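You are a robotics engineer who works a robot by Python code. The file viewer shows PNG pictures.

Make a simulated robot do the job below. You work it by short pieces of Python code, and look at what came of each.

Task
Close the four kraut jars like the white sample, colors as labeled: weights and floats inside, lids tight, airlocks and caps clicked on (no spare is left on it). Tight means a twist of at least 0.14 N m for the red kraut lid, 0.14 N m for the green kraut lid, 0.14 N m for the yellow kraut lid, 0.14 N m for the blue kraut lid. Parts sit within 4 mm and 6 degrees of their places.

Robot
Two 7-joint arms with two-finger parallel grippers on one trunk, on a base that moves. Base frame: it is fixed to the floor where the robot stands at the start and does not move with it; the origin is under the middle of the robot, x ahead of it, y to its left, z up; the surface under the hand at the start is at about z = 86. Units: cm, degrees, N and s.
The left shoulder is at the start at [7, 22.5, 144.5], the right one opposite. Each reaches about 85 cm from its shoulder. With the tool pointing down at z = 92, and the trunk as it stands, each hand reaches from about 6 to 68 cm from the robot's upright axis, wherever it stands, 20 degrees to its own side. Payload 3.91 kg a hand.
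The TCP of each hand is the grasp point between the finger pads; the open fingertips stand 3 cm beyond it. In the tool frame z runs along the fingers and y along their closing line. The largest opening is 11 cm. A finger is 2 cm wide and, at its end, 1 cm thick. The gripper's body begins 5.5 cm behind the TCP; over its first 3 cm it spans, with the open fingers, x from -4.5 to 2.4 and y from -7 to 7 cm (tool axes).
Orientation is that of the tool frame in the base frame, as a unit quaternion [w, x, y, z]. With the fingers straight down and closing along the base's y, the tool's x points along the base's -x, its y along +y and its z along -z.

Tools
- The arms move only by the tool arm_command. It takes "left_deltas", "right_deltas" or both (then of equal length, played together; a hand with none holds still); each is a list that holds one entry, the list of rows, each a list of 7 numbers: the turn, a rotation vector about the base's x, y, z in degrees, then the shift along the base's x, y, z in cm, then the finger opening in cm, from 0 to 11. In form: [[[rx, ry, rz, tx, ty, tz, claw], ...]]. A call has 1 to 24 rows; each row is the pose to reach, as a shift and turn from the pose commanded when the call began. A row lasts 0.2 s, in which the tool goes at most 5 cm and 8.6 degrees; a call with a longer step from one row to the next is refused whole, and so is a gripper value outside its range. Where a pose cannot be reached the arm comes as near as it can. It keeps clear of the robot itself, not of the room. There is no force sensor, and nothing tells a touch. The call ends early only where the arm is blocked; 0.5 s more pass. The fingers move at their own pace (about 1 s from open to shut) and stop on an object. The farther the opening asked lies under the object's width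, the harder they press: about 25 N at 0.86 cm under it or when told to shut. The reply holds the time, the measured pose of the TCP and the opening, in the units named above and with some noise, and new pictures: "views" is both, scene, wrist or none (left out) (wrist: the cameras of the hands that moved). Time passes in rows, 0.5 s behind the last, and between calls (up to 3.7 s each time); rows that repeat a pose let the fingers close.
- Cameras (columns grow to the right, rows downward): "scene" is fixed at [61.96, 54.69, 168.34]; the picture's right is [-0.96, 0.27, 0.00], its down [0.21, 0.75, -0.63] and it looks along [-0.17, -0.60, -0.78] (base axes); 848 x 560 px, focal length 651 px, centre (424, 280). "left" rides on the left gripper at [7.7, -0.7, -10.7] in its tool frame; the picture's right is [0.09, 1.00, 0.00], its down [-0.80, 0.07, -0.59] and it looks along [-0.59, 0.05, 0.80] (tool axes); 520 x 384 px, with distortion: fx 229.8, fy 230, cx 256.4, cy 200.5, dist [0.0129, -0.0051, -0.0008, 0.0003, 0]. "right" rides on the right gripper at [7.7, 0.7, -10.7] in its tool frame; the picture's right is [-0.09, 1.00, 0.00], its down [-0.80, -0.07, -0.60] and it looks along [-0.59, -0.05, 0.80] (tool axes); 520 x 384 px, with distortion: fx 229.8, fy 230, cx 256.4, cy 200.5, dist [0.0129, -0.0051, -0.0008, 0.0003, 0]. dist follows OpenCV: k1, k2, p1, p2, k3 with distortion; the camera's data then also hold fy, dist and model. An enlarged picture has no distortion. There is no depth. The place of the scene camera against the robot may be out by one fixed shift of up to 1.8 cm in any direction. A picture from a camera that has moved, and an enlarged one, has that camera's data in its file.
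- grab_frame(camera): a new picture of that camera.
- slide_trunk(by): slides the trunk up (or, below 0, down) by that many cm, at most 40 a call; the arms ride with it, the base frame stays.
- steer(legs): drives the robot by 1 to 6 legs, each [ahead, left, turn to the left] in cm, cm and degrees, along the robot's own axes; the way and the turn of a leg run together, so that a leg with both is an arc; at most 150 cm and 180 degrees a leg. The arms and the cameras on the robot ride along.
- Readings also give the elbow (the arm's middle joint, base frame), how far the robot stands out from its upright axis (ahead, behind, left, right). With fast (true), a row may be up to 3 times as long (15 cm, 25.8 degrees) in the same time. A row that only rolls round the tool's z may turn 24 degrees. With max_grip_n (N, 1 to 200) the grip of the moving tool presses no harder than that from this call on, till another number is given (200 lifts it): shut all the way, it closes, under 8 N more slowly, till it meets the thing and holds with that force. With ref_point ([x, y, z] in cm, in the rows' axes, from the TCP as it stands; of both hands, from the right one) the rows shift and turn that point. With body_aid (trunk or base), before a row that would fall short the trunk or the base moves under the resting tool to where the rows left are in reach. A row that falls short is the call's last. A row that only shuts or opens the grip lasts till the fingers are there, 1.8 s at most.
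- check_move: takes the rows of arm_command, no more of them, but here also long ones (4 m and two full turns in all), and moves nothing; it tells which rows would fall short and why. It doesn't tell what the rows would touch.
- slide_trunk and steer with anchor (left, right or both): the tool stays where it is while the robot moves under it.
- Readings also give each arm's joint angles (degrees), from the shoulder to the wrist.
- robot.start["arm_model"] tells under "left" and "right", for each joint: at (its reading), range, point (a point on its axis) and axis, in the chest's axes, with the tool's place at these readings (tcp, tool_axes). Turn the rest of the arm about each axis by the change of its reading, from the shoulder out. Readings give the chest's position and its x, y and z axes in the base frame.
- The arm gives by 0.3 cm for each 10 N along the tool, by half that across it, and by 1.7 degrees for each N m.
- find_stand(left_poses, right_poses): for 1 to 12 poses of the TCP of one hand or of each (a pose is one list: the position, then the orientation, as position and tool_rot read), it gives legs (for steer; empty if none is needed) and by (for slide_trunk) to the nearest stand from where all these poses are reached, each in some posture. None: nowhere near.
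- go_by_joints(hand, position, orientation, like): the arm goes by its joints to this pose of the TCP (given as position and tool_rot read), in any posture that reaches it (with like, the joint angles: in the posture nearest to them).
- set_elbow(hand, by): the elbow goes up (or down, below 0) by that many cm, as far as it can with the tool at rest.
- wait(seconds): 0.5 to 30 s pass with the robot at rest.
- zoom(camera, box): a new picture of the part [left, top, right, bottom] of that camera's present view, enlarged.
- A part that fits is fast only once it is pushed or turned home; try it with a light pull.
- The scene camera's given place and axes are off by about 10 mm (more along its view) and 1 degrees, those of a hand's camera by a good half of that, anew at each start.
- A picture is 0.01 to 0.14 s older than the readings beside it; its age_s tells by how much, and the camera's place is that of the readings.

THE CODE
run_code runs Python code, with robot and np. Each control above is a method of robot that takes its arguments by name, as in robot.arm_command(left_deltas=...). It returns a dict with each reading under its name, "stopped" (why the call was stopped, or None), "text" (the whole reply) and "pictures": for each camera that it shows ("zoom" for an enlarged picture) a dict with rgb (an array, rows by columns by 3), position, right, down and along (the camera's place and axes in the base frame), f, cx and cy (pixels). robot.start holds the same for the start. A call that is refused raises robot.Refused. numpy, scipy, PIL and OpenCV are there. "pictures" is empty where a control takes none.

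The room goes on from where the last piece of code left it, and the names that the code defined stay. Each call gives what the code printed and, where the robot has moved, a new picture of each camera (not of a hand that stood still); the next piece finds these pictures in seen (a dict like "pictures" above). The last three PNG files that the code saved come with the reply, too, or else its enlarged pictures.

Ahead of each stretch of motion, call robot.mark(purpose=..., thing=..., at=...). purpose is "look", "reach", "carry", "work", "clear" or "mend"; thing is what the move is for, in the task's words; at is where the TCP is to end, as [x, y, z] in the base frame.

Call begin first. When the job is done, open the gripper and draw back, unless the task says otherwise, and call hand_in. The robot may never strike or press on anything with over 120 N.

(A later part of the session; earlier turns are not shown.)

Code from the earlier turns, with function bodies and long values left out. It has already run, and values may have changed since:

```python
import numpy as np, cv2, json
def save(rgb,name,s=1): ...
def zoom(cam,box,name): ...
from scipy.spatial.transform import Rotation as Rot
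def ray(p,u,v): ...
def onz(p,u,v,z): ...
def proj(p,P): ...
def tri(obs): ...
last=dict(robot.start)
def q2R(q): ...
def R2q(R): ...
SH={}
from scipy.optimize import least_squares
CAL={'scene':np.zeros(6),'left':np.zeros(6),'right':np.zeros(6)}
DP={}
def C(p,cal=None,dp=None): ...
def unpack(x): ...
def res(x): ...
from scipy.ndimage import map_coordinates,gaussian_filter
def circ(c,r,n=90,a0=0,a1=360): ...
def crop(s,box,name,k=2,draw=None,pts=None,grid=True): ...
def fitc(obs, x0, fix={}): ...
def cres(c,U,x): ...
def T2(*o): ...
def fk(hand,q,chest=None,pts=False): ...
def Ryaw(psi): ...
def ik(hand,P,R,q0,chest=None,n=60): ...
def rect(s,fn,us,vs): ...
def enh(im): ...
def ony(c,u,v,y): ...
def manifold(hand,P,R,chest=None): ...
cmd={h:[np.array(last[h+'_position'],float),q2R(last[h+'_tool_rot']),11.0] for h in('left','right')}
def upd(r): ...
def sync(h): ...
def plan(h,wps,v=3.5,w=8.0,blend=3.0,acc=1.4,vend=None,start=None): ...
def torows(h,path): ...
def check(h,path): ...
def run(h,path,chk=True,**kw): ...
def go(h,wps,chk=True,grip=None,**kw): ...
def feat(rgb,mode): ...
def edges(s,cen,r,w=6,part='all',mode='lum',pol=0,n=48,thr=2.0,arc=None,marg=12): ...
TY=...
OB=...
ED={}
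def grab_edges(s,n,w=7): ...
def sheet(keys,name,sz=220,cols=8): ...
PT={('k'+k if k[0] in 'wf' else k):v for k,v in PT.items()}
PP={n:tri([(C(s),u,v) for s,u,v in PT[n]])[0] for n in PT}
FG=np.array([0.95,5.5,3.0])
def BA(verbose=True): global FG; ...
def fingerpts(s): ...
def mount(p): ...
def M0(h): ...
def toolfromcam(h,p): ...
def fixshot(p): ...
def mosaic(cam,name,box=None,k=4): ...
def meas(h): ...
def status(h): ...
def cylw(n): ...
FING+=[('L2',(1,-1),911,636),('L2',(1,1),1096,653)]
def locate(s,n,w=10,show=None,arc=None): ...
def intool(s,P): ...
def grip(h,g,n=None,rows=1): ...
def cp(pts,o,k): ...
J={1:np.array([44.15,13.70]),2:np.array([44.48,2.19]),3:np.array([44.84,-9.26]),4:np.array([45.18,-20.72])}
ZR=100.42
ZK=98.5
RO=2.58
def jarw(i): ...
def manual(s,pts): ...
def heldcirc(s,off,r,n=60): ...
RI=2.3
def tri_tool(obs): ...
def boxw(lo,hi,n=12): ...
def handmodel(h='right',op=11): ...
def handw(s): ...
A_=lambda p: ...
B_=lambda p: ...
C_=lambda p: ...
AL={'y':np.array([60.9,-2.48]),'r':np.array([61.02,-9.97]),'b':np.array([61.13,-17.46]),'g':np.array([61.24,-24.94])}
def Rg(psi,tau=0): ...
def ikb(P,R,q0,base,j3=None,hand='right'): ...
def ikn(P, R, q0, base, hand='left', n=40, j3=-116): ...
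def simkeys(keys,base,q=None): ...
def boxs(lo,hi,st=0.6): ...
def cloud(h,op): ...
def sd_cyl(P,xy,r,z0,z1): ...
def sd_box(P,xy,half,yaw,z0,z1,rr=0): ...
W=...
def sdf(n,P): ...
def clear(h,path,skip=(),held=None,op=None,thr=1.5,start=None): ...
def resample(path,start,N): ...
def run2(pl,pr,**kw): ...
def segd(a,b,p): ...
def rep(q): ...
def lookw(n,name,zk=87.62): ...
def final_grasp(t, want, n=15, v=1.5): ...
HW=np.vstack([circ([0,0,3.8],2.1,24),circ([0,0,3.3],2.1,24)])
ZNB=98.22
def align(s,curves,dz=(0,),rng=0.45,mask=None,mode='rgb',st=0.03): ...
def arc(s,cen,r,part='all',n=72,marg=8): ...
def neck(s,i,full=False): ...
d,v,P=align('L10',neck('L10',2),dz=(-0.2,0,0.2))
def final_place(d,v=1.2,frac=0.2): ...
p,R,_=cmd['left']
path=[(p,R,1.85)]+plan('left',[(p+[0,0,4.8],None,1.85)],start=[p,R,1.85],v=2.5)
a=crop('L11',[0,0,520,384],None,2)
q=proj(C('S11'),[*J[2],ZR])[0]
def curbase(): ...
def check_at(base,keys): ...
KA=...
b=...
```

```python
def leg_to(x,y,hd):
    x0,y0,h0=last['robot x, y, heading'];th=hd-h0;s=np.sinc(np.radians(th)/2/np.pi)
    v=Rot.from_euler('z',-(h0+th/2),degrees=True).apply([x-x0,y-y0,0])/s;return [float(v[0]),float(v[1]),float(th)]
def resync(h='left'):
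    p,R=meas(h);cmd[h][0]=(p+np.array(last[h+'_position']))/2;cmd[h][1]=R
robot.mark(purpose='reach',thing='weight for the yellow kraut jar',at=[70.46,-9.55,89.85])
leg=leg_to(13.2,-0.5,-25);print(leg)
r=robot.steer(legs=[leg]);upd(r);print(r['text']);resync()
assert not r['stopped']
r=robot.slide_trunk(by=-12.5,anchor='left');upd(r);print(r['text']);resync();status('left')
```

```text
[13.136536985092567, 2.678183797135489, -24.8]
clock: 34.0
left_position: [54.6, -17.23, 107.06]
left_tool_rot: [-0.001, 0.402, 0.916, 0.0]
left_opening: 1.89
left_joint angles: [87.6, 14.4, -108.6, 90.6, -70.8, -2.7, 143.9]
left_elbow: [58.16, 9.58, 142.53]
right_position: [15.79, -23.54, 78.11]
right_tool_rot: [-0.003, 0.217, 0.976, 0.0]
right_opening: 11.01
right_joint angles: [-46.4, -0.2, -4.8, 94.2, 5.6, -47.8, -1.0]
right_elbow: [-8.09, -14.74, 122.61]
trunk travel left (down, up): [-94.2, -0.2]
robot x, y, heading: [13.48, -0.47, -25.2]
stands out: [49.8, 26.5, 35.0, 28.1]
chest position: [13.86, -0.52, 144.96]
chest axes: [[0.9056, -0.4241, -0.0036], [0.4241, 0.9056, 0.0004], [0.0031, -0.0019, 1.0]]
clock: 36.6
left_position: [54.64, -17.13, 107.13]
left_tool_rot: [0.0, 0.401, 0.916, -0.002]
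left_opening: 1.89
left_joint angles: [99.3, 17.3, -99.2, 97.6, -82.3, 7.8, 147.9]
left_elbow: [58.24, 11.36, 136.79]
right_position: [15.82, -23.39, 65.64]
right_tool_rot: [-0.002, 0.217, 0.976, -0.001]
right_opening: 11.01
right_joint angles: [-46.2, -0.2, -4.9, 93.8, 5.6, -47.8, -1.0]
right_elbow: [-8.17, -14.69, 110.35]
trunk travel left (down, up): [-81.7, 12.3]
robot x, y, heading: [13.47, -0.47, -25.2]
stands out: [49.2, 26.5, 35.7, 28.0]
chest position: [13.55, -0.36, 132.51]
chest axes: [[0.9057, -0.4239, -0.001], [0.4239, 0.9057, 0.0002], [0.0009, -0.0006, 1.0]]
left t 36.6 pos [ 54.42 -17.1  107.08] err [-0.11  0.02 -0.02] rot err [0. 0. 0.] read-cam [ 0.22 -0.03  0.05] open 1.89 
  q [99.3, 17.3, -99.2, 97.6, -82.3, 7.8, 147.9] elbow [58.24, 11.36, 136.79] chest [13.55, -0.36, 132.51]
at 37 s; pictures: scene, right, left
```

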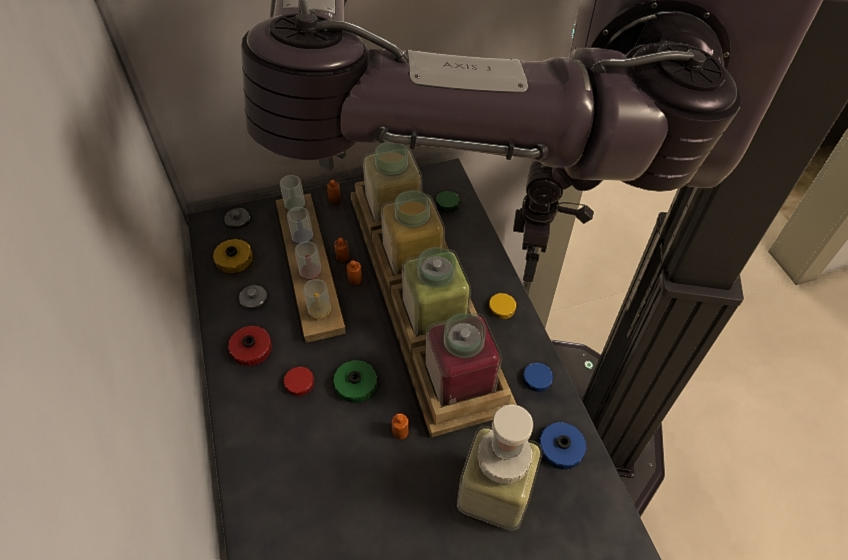

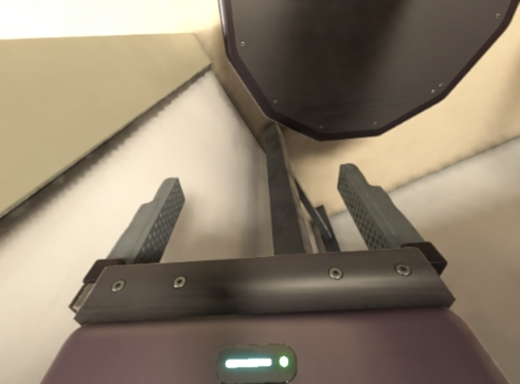

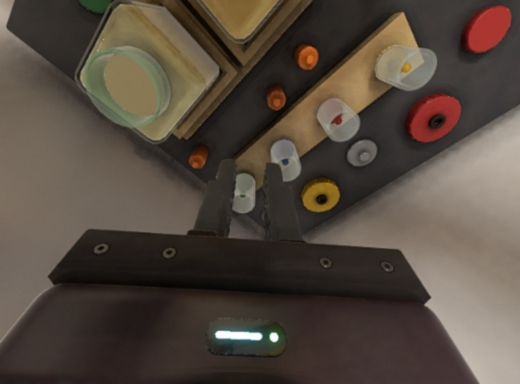

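```python
print('back wall',[onz(C('R1'),u,v,0) for u,v in[(530,336),(650,324),(770,312)]])
mosaic('left','L12')
keep={n:list(OB[n]) for n in OB}
for n in('wB','rl','yl','fB','fC','fD','rc'):
    old=np.array(OB[n][1:3]);new=locate('L12',n,12);print('   diff',new-old);OB[n]=list(keep[n])
for k in[('L7','bl'),('L7','yc'),('L7','wD')]: pass
for k in list(ED):
    if k[0] in('L3','L8') or k[1]=='wA2': del ED[k]
for s,n in list(ED):
    if OB[n][0]=='wt': grab_edges(s,n,5)
sheet([k for k in ED if k[0] in('L12','L7')],'a.png',250,5)
```

```text
back wall [array([ 80.49, -18.76,  -0.  ]), array([79.71, 14.78,  0.  ]), array([78.95, 47.23,  0.  ])]
wB [70.38 -9.61] n 42 med 0.83
   diff [-0.09 -0.06]
rl [71.55 -0.44] n 42 med 0.25
   diff [-0.21 -0.11]
yl [ 72.39 -18.35] n 41 med 0.37
   diff [-0.23 -0.07]
fB [54.26 -8.97] n 42 med 0.56
   diff [-0.19 -0.06]
fC [ 55.28 -14.12] n 42 med 0.3
   diff [-0.18 -0.06]
fD [ 54.09 -27.43] n 42 med 0.02
   diff [-0.19 -0.02]
rc [65.61  7.15] n 42 med 0.23
   diff [-0.18 -0.08]
at 37 s; pictures: a.png
```

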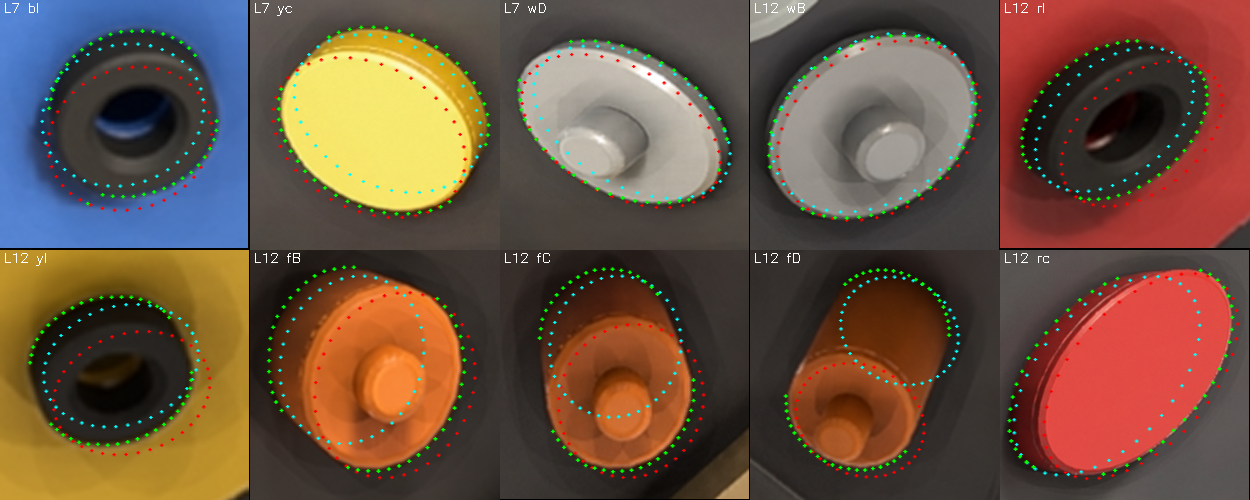

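```python
cmd['left'][2]=1.89
R=Rg(-52)
path=plan('left',[([70.3,-9.7,100],R,3.1),([70.45,-9.55,92.0],R,3.1)],blend=4);clear('left',path,thr=2.5)
run('left',path)
t=lookw('wB','L13')
```

```text
clearance 10 rows {'wB': (1.4, 'tip', 9)}
left t 39.0 pos [70.39 -9.44 91.61] err [-0.06  0.11 -0.39] rot err [ 0.15  0.18 -0.12] read-cam [ 0.13 -0.01  0.18] open 3.37 
  q [92.8, 20.2, -125.2, 71.5, -58.0, 12.7, 117.2] elbow [58.63, 13.05, 132.32] chest [13.59, -0.3, 132.32]
wB [70.3  -9.51] n 39 med 0.35
in tool [-0.01 -0.12  3.99]
at 39 s; pictures: scene, left, a.png
```

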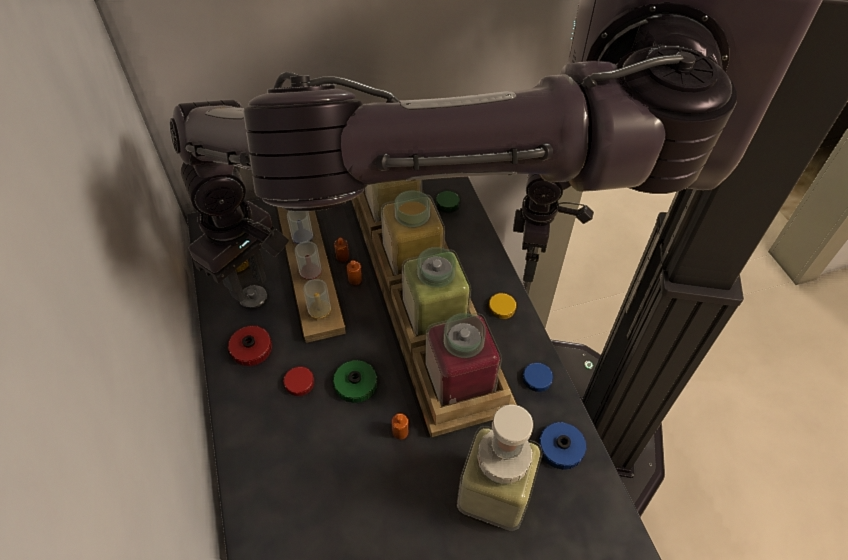

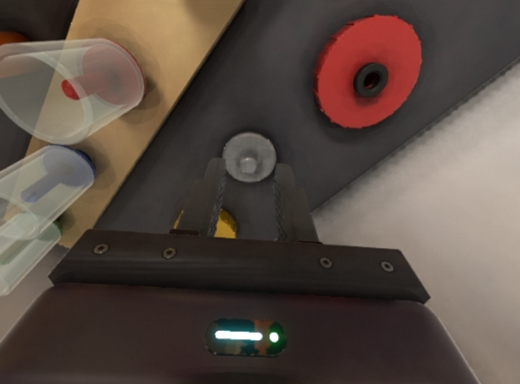

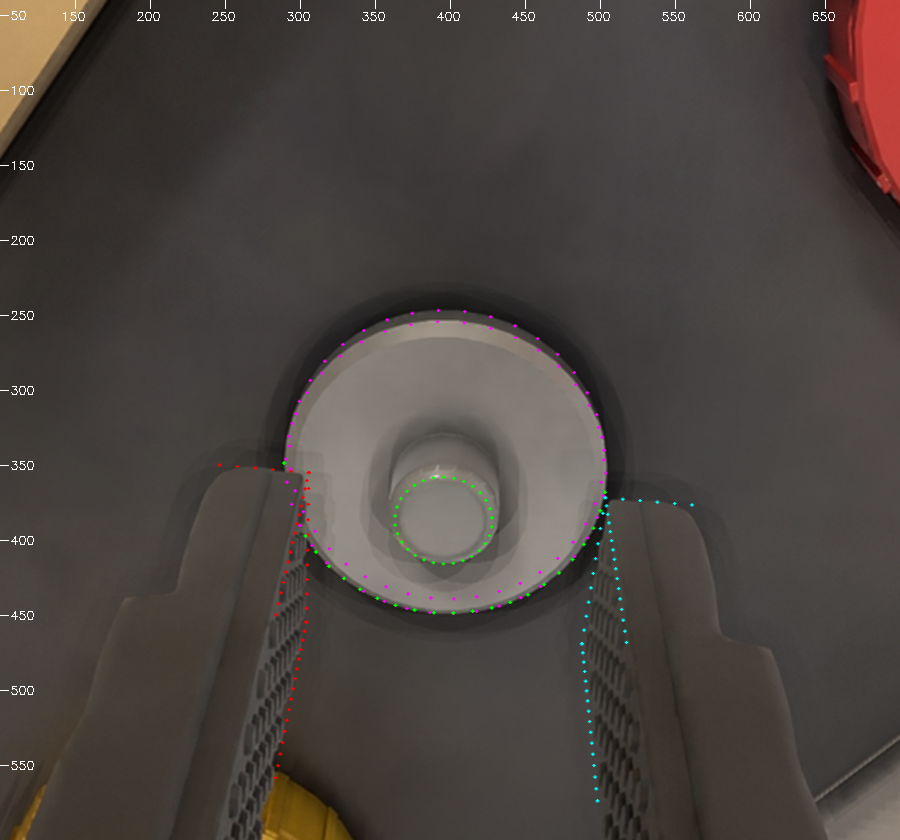

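```python
def pose(s):
    p=SH[s];d=DP.get(s,np.zeros(6));return p['tcp']+d[3:],Rot.from_rotvec(d[:3],degrees=True)*q2R(p['q'])
def intool(s,P):
    t,R=pose(s);return R.inv().apply(np.array(P)-t)
def toworld(s,Q):
    t,R=pose(s);return t+R.apply(Q)
def heldcirc(s,off,r,n=60): return toworld(s,circ(off,r,n))
def fingerpts(s):
    out=[]
    for b in(-1,1):
        y=b*SH[s]['open']/2
        out.append(toworld(s,np.vstack([np.c_[np.linspace(-1,1,11),np.full(11,y),np.full(11,3)],np.c_[np.full(16,1),np.full(16,y),np.linspace(0,3,16)],np.c_[np.full(6,1),y+b*np.linspace(0,1,6),np.full(6,3)]])))
    return out
def occluded(s,P,skip,held=None):
    o=C(s)['position'];t=np.linspace(0.02,0.97,70)[:,None];bad=np.zeros(len(P),bool)
    for i,p in enumerate(P):
        L=p+(o-p)*t
        for n in W:
            if n in skip or n in('table','wall','back','shelf'): continue
            if sdf(n,L).min()<0.1: bad[i]=True;break
        if not bad[i] and SH[s]['cam']!='scene':
            Q=intool(s,L);op=SH[s]['open']/2;ay=np.abs(Q[:,1])
            bad[i]=(((np.abs(Q[:,0])<1.3)&(ay>op-0.15)&(ay<op+1.75)&(Q[:,2]<3.15))|((np.abs(Q[:,0])<2.6)&(ay<5.6)&(Q[:,2]<-5.2))).any()
            if held is not None: bad[i]|=((np.hypot(Q[:,0],Q[:,1])<held[0]+0.2)&(Q[:,2]>held[1])&(Q[:,2]<held[2])).any()
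    return bad
def visible(s,held=None):
    out=[];c=C(s);H,Wd=c['rgb'].shape[:2]
    for n in OB:
        if n not in W: continue
        P=cylw(n)[::5];q=proj(c,P)
        if ((P-c['position'])@c['along']).min()<2 or q.min()<16 or q[:,0].max()>Wd-16 or q[:,1].max()>H-8: continue
        if not occluded(s,P,[n],held).any(): out.append(n)
    return out
def prior(s):
    p=SH[s];rd=p['read'];h=p['cam']
    return 0.5*np.r_[(q2R(rd[h+'_tool_rot'])*q2R(p['q']).inv()).as_rotvec(degrees=True),np.array(rd[h+'_position'])-p['tcp']]
SIG=np.array([.12,.12,.12,.09,.09,.09])
def register(s,names=None,held=None,exclude=(),extra=()):
    pr=prior(s);DP[s]=pr.copy()
    if names is None: names=[n for n in visible(s,held) if n not in exclude]
    names=list(names)+[n for n in extra if n not in names]
    for w in(12,5):
        for n in names: grab_edges(s,n,w)
        def f(d):
            c=C(s,None,{s:d});r=[(d-pr)/SIG]
            for n in names:
                t=TY[OB[n][0]];r+=[cres(c,U,np.r_[OB[n][1:3],t[k],t['r']])/1.5*0.5 for k,U in ED[(s,n)] if len(U)]
            return np.concatenate(r)
        so=least_squares(f,DP[s],loss='soft_l1');DP[s]=so.x
    c=C(s);med={n:round(float(np.median(np.abs(np.concatenate([cres(c,U,np.r_[OB[n][1:3],TY[OB[n][0]][k],TY[OB[n][0]]['r']]) for k,U in ED[(s,n)] if len(U)]+[np.zeros(1)])))),1) for n in names}
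    print('register',s,'dp',DP[s],'prior',pr,'tcp',pose(s)[0],med)
OB['wB'][1:3]=[70.46,-9.55];TY['wt']['r']=2.11
mosaic('left','L13')
register('L12');register('L13',extra=['wB']);register('L7',['bl','yc']);register('L5',['bl'],held=(2.1,3.3,3.8))
del ED[('L7','wD')];ED.pop(('S7','wD'),None)
src=BA.__code__
import inspect
sheet([k for k in ED if k[0] in('L12','L13','L7','L5')],'a.png',250,6)
```

```text
register L12 dp [-0.04 -0.01  0.03  0.17  0.07  0.04] prior [-0.03  0.04 -0.01  0.11 -0.02  0.02] tcp [ 54.59 -17.02 107.13] {'yl': 0.4, 'rl': 0.6, 'rc': 0.4, 'wB': 1.1, 'fB': 0.6, 'fC': 0.3, 'fD': 0.3}
register L13 dp [-0.05 -0.03 -0.07  0.08  0.06  0.25] prior [-0.05 -0.04 -0.04  0.06 -0.01  0.09] tcp [70.47 -9.38 91.86] {'rl': 0.3, 'wB': 0.5}
register L7 dp [-0.07 -0.02 -0.06  0.06 -0.06  0.13] prior [-0.04  0.03 -0.03 -0.    0.02  0.03] tcp [ 24.9   20.   107.13] {'bl': 0.3, 'yc': 1.1}
register L5 dp [-0.02  0.03 -0.01  0.05  0.01  0.03] prior [ 0.    0.07  0.01 -0.03  0.03  0.05] tcp [ 44.06  13.61 105.61] {'bl': 0.3}
at 39 s; pictures: a.png
```

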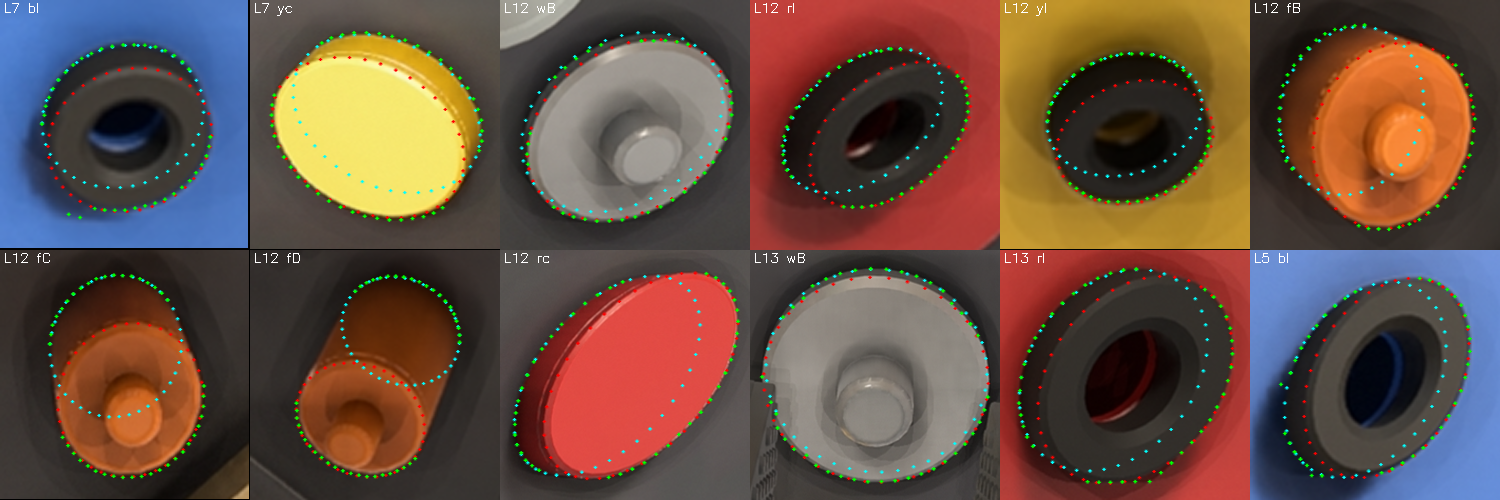

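```python
def BA(verbose=True):
    global FG
    shots=sorted({s for s,_ in ED}|{o[0] for v in PT.values() for o in v}|{f[0] for f in FING})
    hs=[s for s in shots if SH[s]['cam']!='scene'];obs=sorted({n for _,n in ED});PR={s:prior(s) for s in hs}
    tk=[(t,k) for t in sorted({OB[n][0] for n in obs}) for k in('r','z0','z1') if TY[t][k] is not None];pn=list(PT)
    x0=np.r_[CAL['scene'],CAL['left'],CAL['right'],FG,np.concatenate([DP.get(s,np.zeros(6)) for s in hs]),np.concatenate([OB[n][1:3] for n in obs]),[TY[t][k] for t,k in tk],np.concatenate([PP[n] for n in pn])]
    def un(x):
        cal={'scene':x[0:6],'left':x[6:12],'right':x[12:18]};fg=x[18:21];i=21
        dp={s:x[i+6*j:i+6*j+6] for j,s in enumerate(hs)};i+=6*len(hs)
        ob={n:x[i+2*j:i+2*j+2] for j,n in enumerate(obs)};i+=2*len(obs)
        ty={k:x[i+j] for j,k in enumerate(tk)};i+=len(tk)
        return cal,fg,dp,ob,ty,dict(zip(pn,x[i:].reshape(-1,3)))
    def rs(x,rep=False):
        cal,fg,dp,ob,ty,pp=un(x);cs={s:C(s,cal,dp) for s in shots};c0={s:C(s,cal,{}) for s in {f[0] for f in FING}};r=[];info={}
        for (s,n),L in ED.items():
            t=OB[n][0];e=[cres(cs[s],U,np.r_[ob[n],ty[(t,k)],ty[(t,'r')]]) for k,U in L if len(U)]
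            if e: e=np.concatenate(e);r.append(np.sign(e)*np.sqrt(np.log1p((e/1.5)**2))*0.5);info[(s,n)]=round(float(np.median(np.abs(e))),1)
        for n in pn:
            for s,u,v in PT[n]: e=proj(cs[s],pp[n])[0]-[u,v];r.append(e/2);info[(s,n)]=round(float(np.linalg.norm(e)),1)
        for s,(a,b),u,v in FING:
            p=SH[s];Q=p['tcp']+q2R(p['q']).apply([a*fg[0],b*(fg[1]-5.5+p['open']/2),fg[2]]);e=proj(c0[s],Q)[0]-[u,v];r.append(e/1.5);info[(s,a,b)]=round(float(np.linalg.norm(e)),1)
        r+=[cal['scene']/[1,1,1,1.5,1.5,1.5],cal['left']/.5,cal['right']/.5,(fg-[1,5.5,3])/[.1,.1,.05]]+[(dp[s]-PR[s])/SIG for s in hs]
        for g in (['kwA','kwB','kwC'],['kfA','kfB','kfC','kfD'],['b1','b2','b3','b4']): r.append(np.array([(pp[a][2]-pp[g[0]][2])/0.02 for a in g[1:]]))
        for n in pn:
            if n[0]=='k' and n[1:] in ob: r.append((pp[n][:2]-ob[n[1:]])/0.02)
        r.append(np.array([(ty[('cap','z0')]-ty[('flo','z0')])/0.05]))
        return info if rep else np.concatenate(r)
    so=least_squares(rs,x0,max_nfev=15,x_scale='jac');cal,FG,dp,ob,ty,pp=un(so.x)
    CAL.update(cal);DP.update(dp);PP.update(pp)
    for n in ob: OB[n][1:3]=[float(a) for a in ob[n]]
    for (t,k),v in ty.items(): TY[t][k]=float(v)
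    print(cal,FG);print({s:np.round(dp[s]-PR[s],2).tolist() for s in dp});print({k:round(float(v),2) for k,v in ty.items()});print({n:np.round(v,2).tolist() for n,v in ob.items()});print({n:np.round(v,2).tolist() for n,v in pp.items()});print({k:v for k,v in rs(so.x,True).items() if v>2})
    print('sd',np.sqrt(np.diag(np.linalg.pinv(so.jac.T@so.jac)))[:12])
FING+=[('L13',(1,-1),902,636),('L13',(1,1),1107,654)]
BA()
for i in(1,2,3,4):
    d,v,P=align('S7',neck('S7',i,True),rng=0.15);print(i,J[i]+d[:2],v)
print(pose('L13')[0],intool('L13',PP['kwB']))
```

```text
{'scene': array([ 1.02,  0.14,  0.45, -0.45,  0.78, -0.44]), 'left': array([-0.02, -0.2 , -0.3 ,  0.46,  0.35, -0.38]), 'right': array([-0.27, -0.14,  0.1 ,  1.02, -0.13, -0.11])} [0.96 5.56 3.  ]
{'L0': [-0.02, -0.03, 0.05, 0.0, 0.05, -0.01], 'L1': [-0.0, -0.01, -0.04, -0.03, -0.04, -0.04], 'L12': [0.04, -0.03, -0.06, 0.0, 0.06, -0.02], 'L13': [-0.0, -0.0, 0.0, 0.05, -0.01, 0.08], 'L2': [0.03, 0.06, 0.02, -0.02, -0.0, 0.08], 'L5': [-0.01, -0.02, -0.01, 0.03, -0.01, -0.01], 'L7': [0.0, 0.0, -0.02, -0.01, -0.0, 0.04], 'R0': [-0.01, -0.01, 0.04, -0.03, -0.05, -0.12]}
{('cap', 'r'): 2.07, ('cap', 'z0'): 85.88, ('cap', 'z1'): 86.94, ('flo', 'r'): 1.07, ('flo', 'z0'): 85.87, ('flo', 'z1'): 89.28, ('grom', 'r'): 0.9, ('grom', 'z0'): 87.47, ('grom', 'z1'): 88.0, ('wt', 'r'): 2.09, ('wt', 'z0'): 86.0, ('wt', 'z1'): 86.41}
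{'bc': [33.01, 15.48], 'bl': [33.79, 26.05], 'fA': [53.87, 18.22], 'fB': [54.44, -8.94], 'fC': [55.44, -14.11], 'fD': [54.23, -27.48], 'gc': [35.3, -21.4], 'gl': [58.2, 9.39], 'rc': [65.85, 7.21], 'rl': [71.83, -0.41], 'wA': [55.95, 25.14], 'wB': [70.47, -9.61], 'wC': [71.22, -27.24], 'yc': [33.68, 2.41], 'yl': [72.64, -18.4]}
{'kwA': [55.94, 25.14, 87.47], 'kwB': [70.47, -9.6, 87.47], 'kwC': [71.22, -27.24, 87.47], 'kfA': [53.88, 18.22, 90.21], 'kfB': [54.43, -8.93, 90.21], 'kfC': [55.43, -14.11, 90.21], 'kfD': [54.24, -27.48, 90.21], 'b1': [63.91, 0.75, 87.59], 'b2': [57.89, 0.67, 87.59], 'b3': [64.22, -28.24, 87.59], 'b4': [58.27, -28.31, 87.59], 'tc': [79.54, -30.91, 85.59]}
{('L0', 'kwB'): 2.3, ('R0', 'kfD'): 2.3, ('L0', 'b2'): 2.4}
sd [0.13 0.16 0.09 0.26 0.16 0.22 0.09 0.12 0.08 0.05 0.03 0.08]
1 [44.19 13.81] 3.35
2 [44.52  2.31] 2.95
3 [44.85 -9.19] 3.03
4 [ 45.17 -20.69] 2.76
[70.51 -9.45 91.78] [-0.12 -0.12  4.31]
at 39 s; pictures: none, as the robot has not moved
```

```python
ZR-=0.13;ZK-=0.13;ZNB-=0.13;ZT=85.88;ZA=94.08
for i in(1,2,3,4):
    d,v,P=align('S7',neck('S7',i,True),rng=0.15);J[i]=J[i]+d[:2];print(i,J[i],v)
final_grasp(intool('L13',PP['kwB']),[0,0,2.25])
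assert 1.1<last['left_opening']<1.45
del W['wB']
robot.mark(purpose='carry',thing='weight into the yellow kraut jar',at=[*map(float,J[3]),102.2])
R=Rg(-60)
path=plan('left',[([70,-9.6,99.5],Rg(-54),0),([54,-9.3,107],R,0),([*J[3],107.0],R,0),([*J[3],105.3],R,0)],v=4);clear('left',path,held=HW,op=1.3,thr=2)
run('left',path)
def heldfit(s,r,z0,z1,x0=(0,0),lim=75,rng=0.3):
    t,R=pose(s);a=np.radians(np.linspace(-lim,lim,40));cur=[]
    for z in(z0,z1):
        cur.append((toworld(s,np.c_[x0[0]+r*np.cos(a),x0[1]+r*np.sin(a),0*a+z]),R.apply(np.c_[-np.sin(a),np.cos(a),0*a])))
    d,v,P=align(s,cur,rng=rng);return np.r_[x0,0]+R.inv().apply(d),P
def lookjar(name,i,held=(2.1,3.3,3.85)):
    mosaic('left',name);register(name,held=held)
    d,v,P=align(name,neck(name,i),dz=(0,));t=intool(name,np.r_[J[i],ZR]+d);print('neck moved',d,v,'in tool',t);return t,P
t,P=lookjar('L14',3);h,Ph=heldfit('L14',2.1,3.8,3.45);print('held',h)
crop('L14',[780,400,1240,800],'a.png',2.2,[P,Ph])
```

```text
1 [44.16 13.74] 3.26
2 [44.49  2.21] 2.9
3 [44.82 -9.31] 2.98
4 [ 45.15 -20.83] 2.71
left t 41.3 pos [70.47 -9.57 89.87] err [ 0.04  0.14 -0.06] rot err [ 0.04 -0.1  -0.07] read-cam [-0.12  0.   -0.03] open 1.27 
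  q [90.2, 19.0, -125.4, 69.0, -56.6, 12.0, 116.5] elbow [58.85, 12.45, 131.06] chest [13.57, -0.31, 132.32]
clearance 12 rows {'table': (0.79, 'held', 0), 'neck3': (1.05, 'held', 11)}
left t 44.7 pos [ 44.87  -9.44 105.32] err [ 0.05 -0.13  0.02] rot err [-0.04 -0.05  0.15] read-cam [-0.01  0.07  0.07] open 1.27 
  q [108.4, 22.7, -108.3, 126.9, -71.1, 6.9, 157.8] elbow [58.09, 14.42, 140.44] chest [13.56, -0.27, 132.42]
register L14 dp [-0.09  0.04 -0.03 -0.    0.04  0.09] prior [-0.06  0.   -0.07 -0.    0.04  0.04] tcp [ 44.86  -9.4  105.41] {'gl': 0.7, 'rl': 0.3, 'rc': 0.5, 'gc': 0.8}
neck moved [-0.03 -0.01  0.  ] 3.5 in tool [ 0.11 -0.03  5.12]
held [-0.   -0.01  0.  ]
at 45 s; pictures: scene, left, a.png
```

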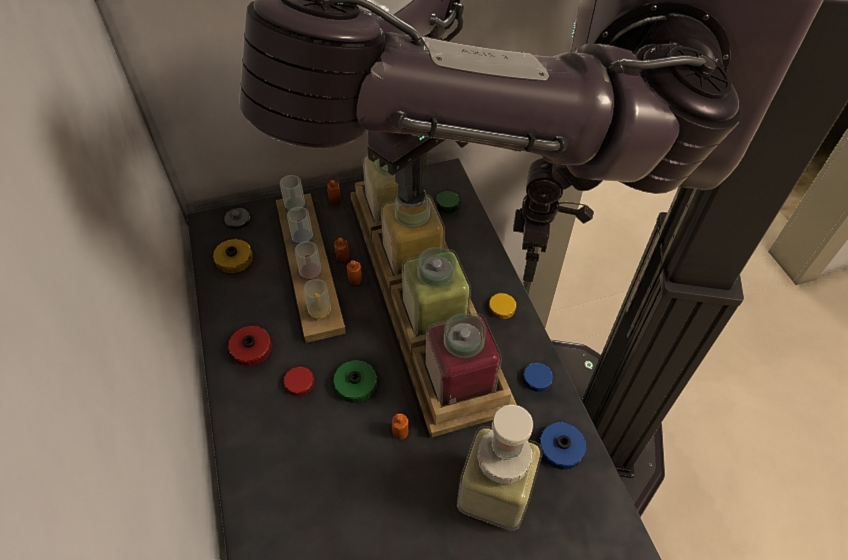

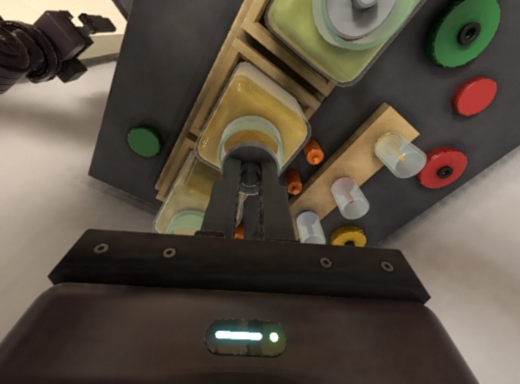

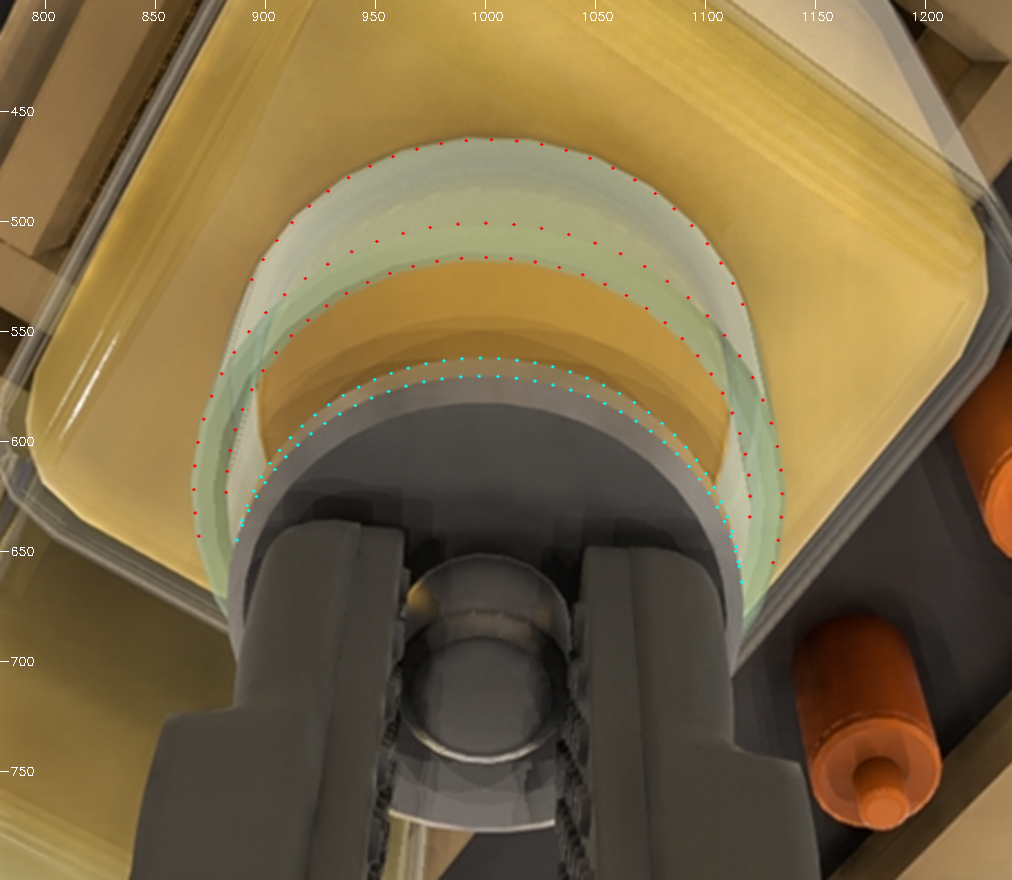

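```python
final_place(cmd['left'][1].apply([0.11,-0.02,3.16]))
p,R,_=cmd['left'];assert abs(meas('left')[0][2]-p[2])<0.4
robot.mark(purpose='clear',thing='weight in the yellow kraut jar',at=[float(p[0]),float(p[1]),106])
run('left',[(p,R,1.85)],False)
RC=Rg(-60,12);KC=PP['kwC'].copy();TC=KC-RC.apply([-0.07,0,2.35])
robot.mark(purpose='reach',thing='weight for the blue kraut jar',at=[float(a) for a in TC])
path=plan('left',[(p+[0,0,5.2],R,1.85),([60,-18,104],Rg(-60,6),3.1),(TC+[-0.5,1,9],RC,3.1),(TC+[0,0,2.2],RC,3.1)],v=3.8,blend=2.5)
clear('left',path,thr=3);clear('left',[(TC,RC,3.1)],thr=3,start=path[-1]);print(check('left',path+[(TC,RC,3.1)]))
run('left',path)
mosaic('left','L15');register('L15',extra=['wC']);locate('L15','wC',6);print(intool('L15',[*OB['wC'][1:3],87.47]))
crop('L15',[700,350,1300,850],'a.png',1.6,fingerpts('L15')+[cylw('wC'),circ([*OB['wC'][1:3],87.47],0.55,30)])
```

```text
left t 45.8 pos [ 44.68  -9.23 102.51] err [-0.06 -0.    0.37] rot err [-0.11 -0.08  0.06] read-cam [ 0.11 -0.04  0.08] open 1.27 
  q [105.4, 21.4, -112.2, 125.4, -68.5, 2.3, 156.8] elbow [58.21, 13.63, 139.24] chest [13.52, -0.12, 132.38]
left t 46.6 pos [ 44.73  -9.09 102.12] err [-0.01  0.14 -0.02] rot err [-0.03  0.02  0.06] read-cam [ 0.06 -0.08  0.28] open 1.85 
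  q [105.2, 21.4, -112.3, 125.4, -68.4, 2.1, 156.8] elbow [58.47, 13.83, 138.91] chest [13.56, -0.15, 132.35]
clearance 14 rows {'neck3': (-0.65, 'tip', 0), 'wC': (1.21, 'tip', 13), 'jar3': (1.4, 'tip', 0), 'wall': (2.41, 'box', 13), 'table': (2.81, 'tip', 13)}
clearance 1 rows {'wC': (-0.61, 'tip', 0), 'table': (0.61, 'tip', 0), 'ag': (1.98, 'rail', 0), 'wall': (2.41, 'box', 0)}
every row is in reach
left t 50.4 pos [ 70.99 -26.8   92.05] err [ 0.05 -0.05  0.1 ] rot err [ 0.25  0.01 -0.06] read-cam [ 0.02 -0.01  0.15] open 3.07 
  q [86.1, -4.5, -125.2, 42.8, -50.2, 17.4, 112.9] elbow [54.41, 1.27, 129.5] chest [13.54, -0.37, 132.47]
register L15 dp [ 0.02  0.01 -0.05 -0.03  0.04  0.07] prior [ 0.04 -0.   -0.06  0.01 -0.    0.08] tcp [ 70.96 -26.77  92.12] {'yl': 0.2, 'wC': 0.6}
wC [ 71.22 -27.23] n 42 med 0.38
[ 0.43 -0.01  4.66]
at 50 s; pictures: scene, left, a.png
```

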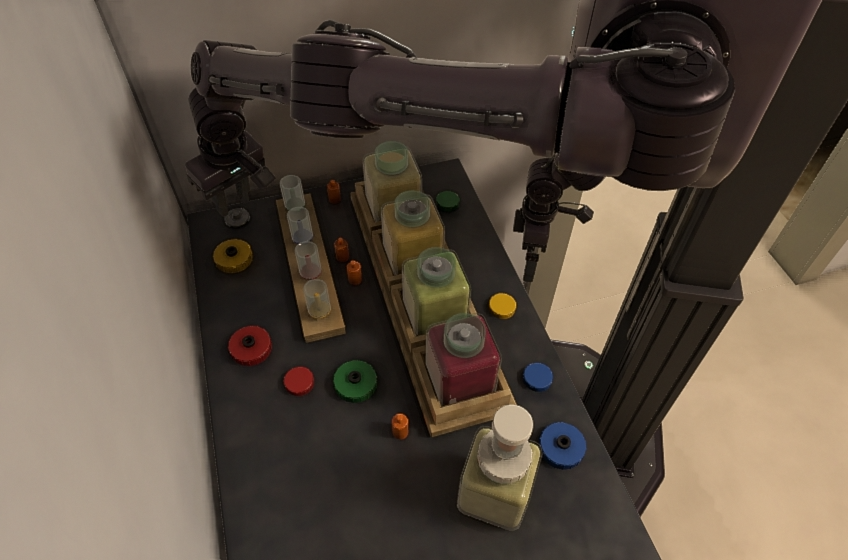

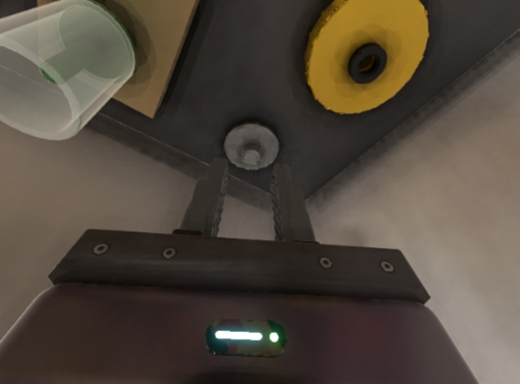

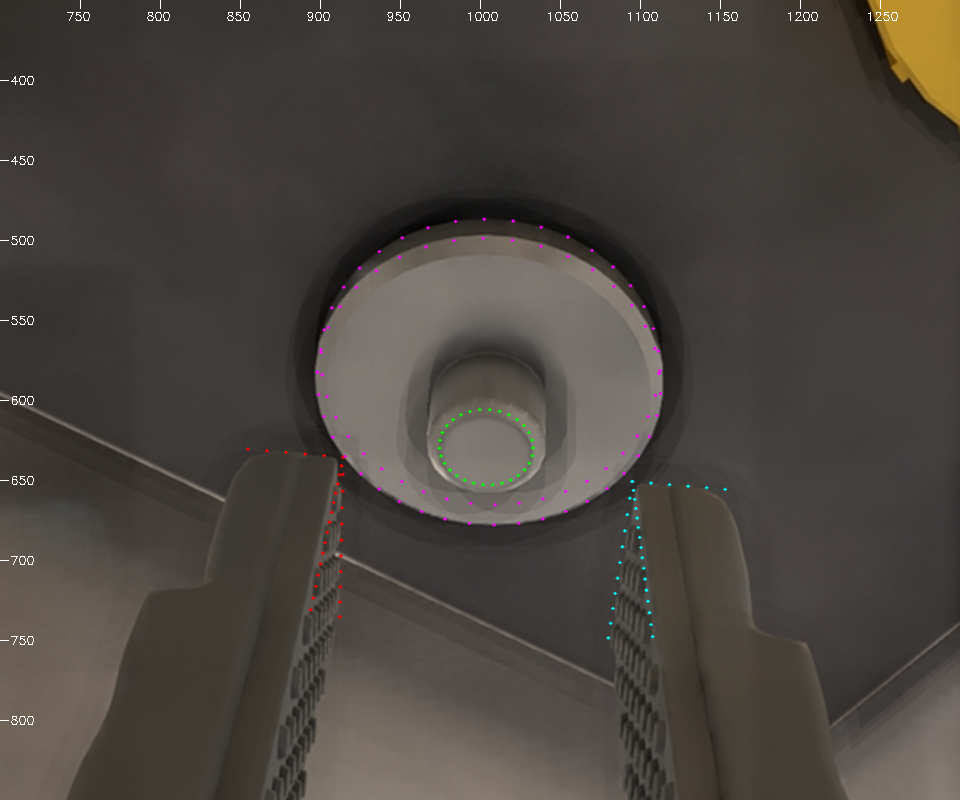

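```python
t=intool('L15',[*OB['wC'][1:3],87.47]);p,R,g=cmd['left'];d=R.apply(t-np.array([-0.06,0,2.42]))
path=plan('left',[(p+d,None,g)],v=1.5,acc=0.8);path+=[(path[-1][0],R,0.0)]
run('left',path,max_grip_n=15)
assert 1.1<last['left_opening']<1.45
del W['wC']
def tilted(P0,R,Q): return R.inv().apply(np.array(Q))+P0
KT=np.array([-0.06,0,2.42]);HWt=KT+RC.inv().apply(np.vstack([circ([0,0,-1.55],2.1,24),circ([0,0,-1.1],2.1,24)]))
R=Rg(-70,12);T4=np.r_[J[4],ZK+0.1+1.55]-R.apply(KT)
robot.mark(purpose='carry',thing='weight into the blue kraut jar',at=[float(a) for a in T4])
p=cmd['left'][0]
path=plan('left',[(p+[-0.6,1.5,10],RC,0),([54,-21,107.3],R,0),(T4+[0,0,4.7],R,0),(T4+[0,0,3.1],R,0)],v=4);clear('left',path,held=HWt,op=1.3,thr=2.6)
run('left',path)
t,P=lookjar('L16',4,held=(2.6,2.9,4.5))
kw=toworld('L16',KT)
d,v,Ph=align('L16',[arc('L16',kw+[0,0,-1.5],2.1,(0,70)),arc('L16',kw+[0,0,-1.12],2.1,(0,70))],rng=0.3);print('held',d,v,'weight',kw+d,'neck',toworld('L16',t))
crop('L16',[780,400,1240,800],'a.png',2.2,[P,Ph,circ(kw+d,0.55,24)])
```

```text
left t 52.5 pos [ 70.99 -26.86  89.85] err [ 0.07 -0.11  0.19] rot err [-0.07 -0.09 -0.08] read-cam [-0.06 -0.03 -0.03] open 1.31 
  q [82.8, -5.9, -126.0, 38.9, -48.5, 17.3, 111.8] elbow [53.8, 0.52, 127.21] chest [13.54, -0.38, 132.47]
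clearance 12 rows {'table': (0.43, 'held', 0), 'neck4': (1.12, 'held', 11), 'ag': (2.06, 'rail', 0), 'wall': (2.52, 'box', 0)}
left t 55.9 pos [ 44.91 -20.18 105.55] err [-0.04  0.12  0.08] rot err [ 0.09 -0.03 -0.07] read-cam [ 0.1  -0.14  0.11] open 1.31 
  q [104.0, 11.4, -104.3, 114.1, -67.6, -2.3, 147.3] elbow [57.32, 8.24, 139.16] chest [13.63, -0.24, 132.41]
register L16 dp [-0.04  0.09 -0.03  0.03 -0.02  0.12] prior [-0.05 -0.01 -0.06  0.05 -0.07  0.05] tcp [ 44.94 -20.2  105.67] {'yl': 0.2, 'gc': 1.0}
neck moved [-0.01  0.02  0.  ] 3.04 in tool [ 0.48 -0.02  5.4 ]
held [ 0.02 -0.05  0.  ] 2.82 weight [ 45.14 -20.77 103.32] neck [ 45.14 -20.81 100.29]
at 56 s; pictures: scene, left, a.png
```

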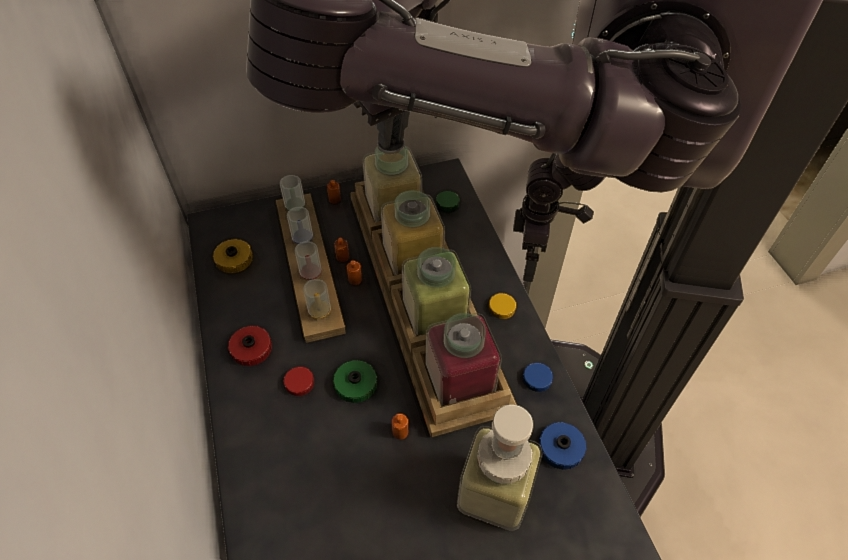

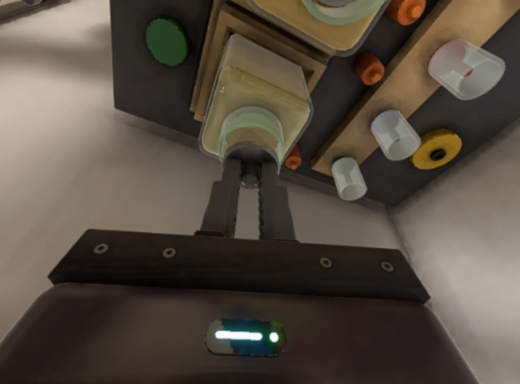

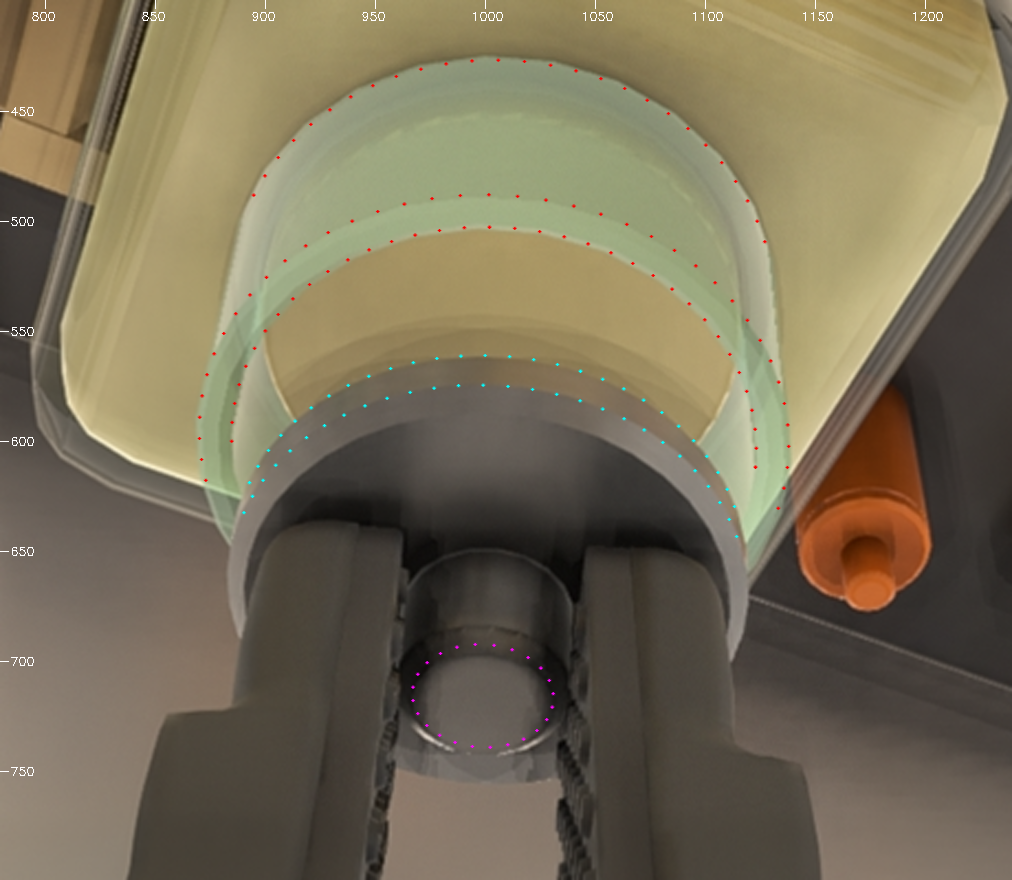

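```python
final_place([0,-0.04,-3.15])
p,R,_=cmd['left'];assert abs(meas('left')[0][2]-p[2])<0.45
robot.mark(purpose='clear',thing='weight in the blue kraut jar',at=[float(p[0]),float(p[1]),107])
run('left',[(p,R,1.8)],False)
# refresh airlock places in the present map
def rim(s,k,z=None): return [arc(s,[*AL[k],ZA if z is None else z],1.68),arc(s,[*AL[k],ZA if z is None else z],1.44)]
for k in AL:
    d,v,P=align('S7',rim('S7',k),rng=0.3);d2,v2,P2=align('L16',rim('L16',k),rng=0.3) if k!='y' else (d,0,0);print(k,AL[k]+d[:2],v,AL[k]+d2[:2],v2);AL[k]=AL[k]+(d[:2]+d2[:2])/2;W['a'+k]=('c',AL[k],1.7,87.7,94.2)
def minclear(P,R,op,skip):
    Q,lab=cloud('left',op);X=P+R.apply(Q);o={n:sdf(n,X) for n in W if n not in skip};n=min(o,key=lambda n:o[n].min());return round(float(o[n].min()),2),n,str(lab[o[n].argmin()])
for tau in(0,6,10):
    print(tau,[(psi,minclear(PP['kfD']-Rg(psi,tau).apply([0,0,2.4]),Rg(psi,tau),2.4,('fD','table'))) for psi in(-50,-60,-70,-80,-90,-110)])
    print('   ag',[(psi,minclear(np.r_[AL['g'],97.4],Rg(psi,tau),2,('ag',))) for psi in(-50,-70,-90)])
for n in('fB','fC','fA'): print(n,[(psi,minclear(PP['k'+n]-Rg(psi).apply([0,0,2.4]),Rg(psi),2.4,(n,'table'))) for psi in(-20,-40,-60,-80,-100,-130,-160)])
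```

```text
left t 57.0 pos [ 44.98 -20.31 102.32] err [ 0.03  0.03 -0.01] rot err [ 0.13 -0.07 -0.11] read-cam [-0.   -0.    0.31] open 1.31 
  q [101.4, 10.2, -108.1, 112.5, -64.4, -5.7, 146.1] elbow [57.13, 7.88, 137.48] chest [13.63, -0.25, 132.38]
left t 58.2 pos [ 45.  -20.3 102.3] err [ 0.04  0.05 -0.02] rot err [ 0.14 -0.02 -0.1 ] read-cam [-0.01 -0.    0.32] open 1.78 
  q [101.4, 10.2, -108.1, 112.4, -64.4, -5.7, 146.0] elbow [57.21, 7.73, 137.34] chest [13.64, -0.24, 132.38]
y [60.93 -2.54] 3.3 [60.93 -2.54] 0
r [ 61.02 -10.05] 3.31 [ 61.04 -10.05] 3.57
b [ 61.11 -17.55] 3.28 [ 61.14 -17.56] 3.82
g [ 61.2  -25.06] 3.21 [ 61.24 -25.07] 3.76
0 [(-50, (-0.13, 'wall', 'wrist')), (-60, (-0.08, 'wall', 'wrist')), (-70, (-0.14, 'wall', 'wrist')), (-80, (-0.08, 'wall', 'wrist')), (-90, (-0.14, 'wall', 'wrist')), (-110, (-0.13, 'wall', 'wrist'))]
   ag [(-50, (2.06, 'wall', 'wrist')), (-70, (2.06, 'wall', 'wrist')), (-90, (2.06, 'wall', 'wrist'))]
6 [(-50, (1.22, 'neck4', 'cam')), (-60, (1.24, 'neck4', 'cam')), (-70, (1.07, 'rack', 'tip')), (-80, (0.66, 'jar4', 'rail')), (-90, (-0.04, 'jar4', 'rail')), (-110, (0.66, 'jar4', 'rail'))]
   ag [(-50, (3.32, 'wall', 'rail')), (-70, (3.79, 'wall', 'box')), (-90, (4.19, 'wall', 'box'))]
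10 [(-50, (0.46, 'neck4', 'cam')), (-60, (0.49, 'neck4', 'cam')), (-70, (0.88, 'jar4', 'rail')), (-80, (0.07, 'jar4', 'rail')), (-90, (-0.28, 'jar4', 'rail')), (-110, (0.68, 'jar4', 'rail'))]
   ag [(-50, (3.63, 'wall', 'rail')), (-70, (4.29, 'wall', 'box')), (-90, (4.71, 'wall', 'box'))]
fB [(-20, (1.68, 'jar3', 'rail')), (-40, (0.35, 'jar3', 'rail')), (-60, (-0.15, 'jar3', 'rail')), (-80, (0.06, 'jar3', 'rail')), (-100, (-0.03, 'jar3', 'rail')), (-130, (0.11, 'jar3', 'rail')), (-160, (1.32, 'jar3', 'box'))]
fC [(-20, (1.72, 'fB', 'fing')), (-40, (1.35, 'jar4', 'rail')), (-60, (1.84, 'jar4', 'rail')), (-80, (0.97, 'jar3', 'rail')), (-100, (1.46, 'jar3', 'rail')), (-130, (0.98, 'jar3', 'rail')), (-160, (1.81, 'fB', 'fing'))]
fA [(-20, (1.75, 'jar1', 'rail')), (-40, (0.6, 'jar1', 'rail')), (-60, (0.35, 'jar1', 'rail')), (-80, (0.73, 'jar1', 'rail')), (-100, (0.23, 'jar1', 'rail')), (-130, (1.76, 'jar1', 'box')), (-160, (1.81, 'jar1', 'box'))]
at 58 s; pictures: scene, left
```

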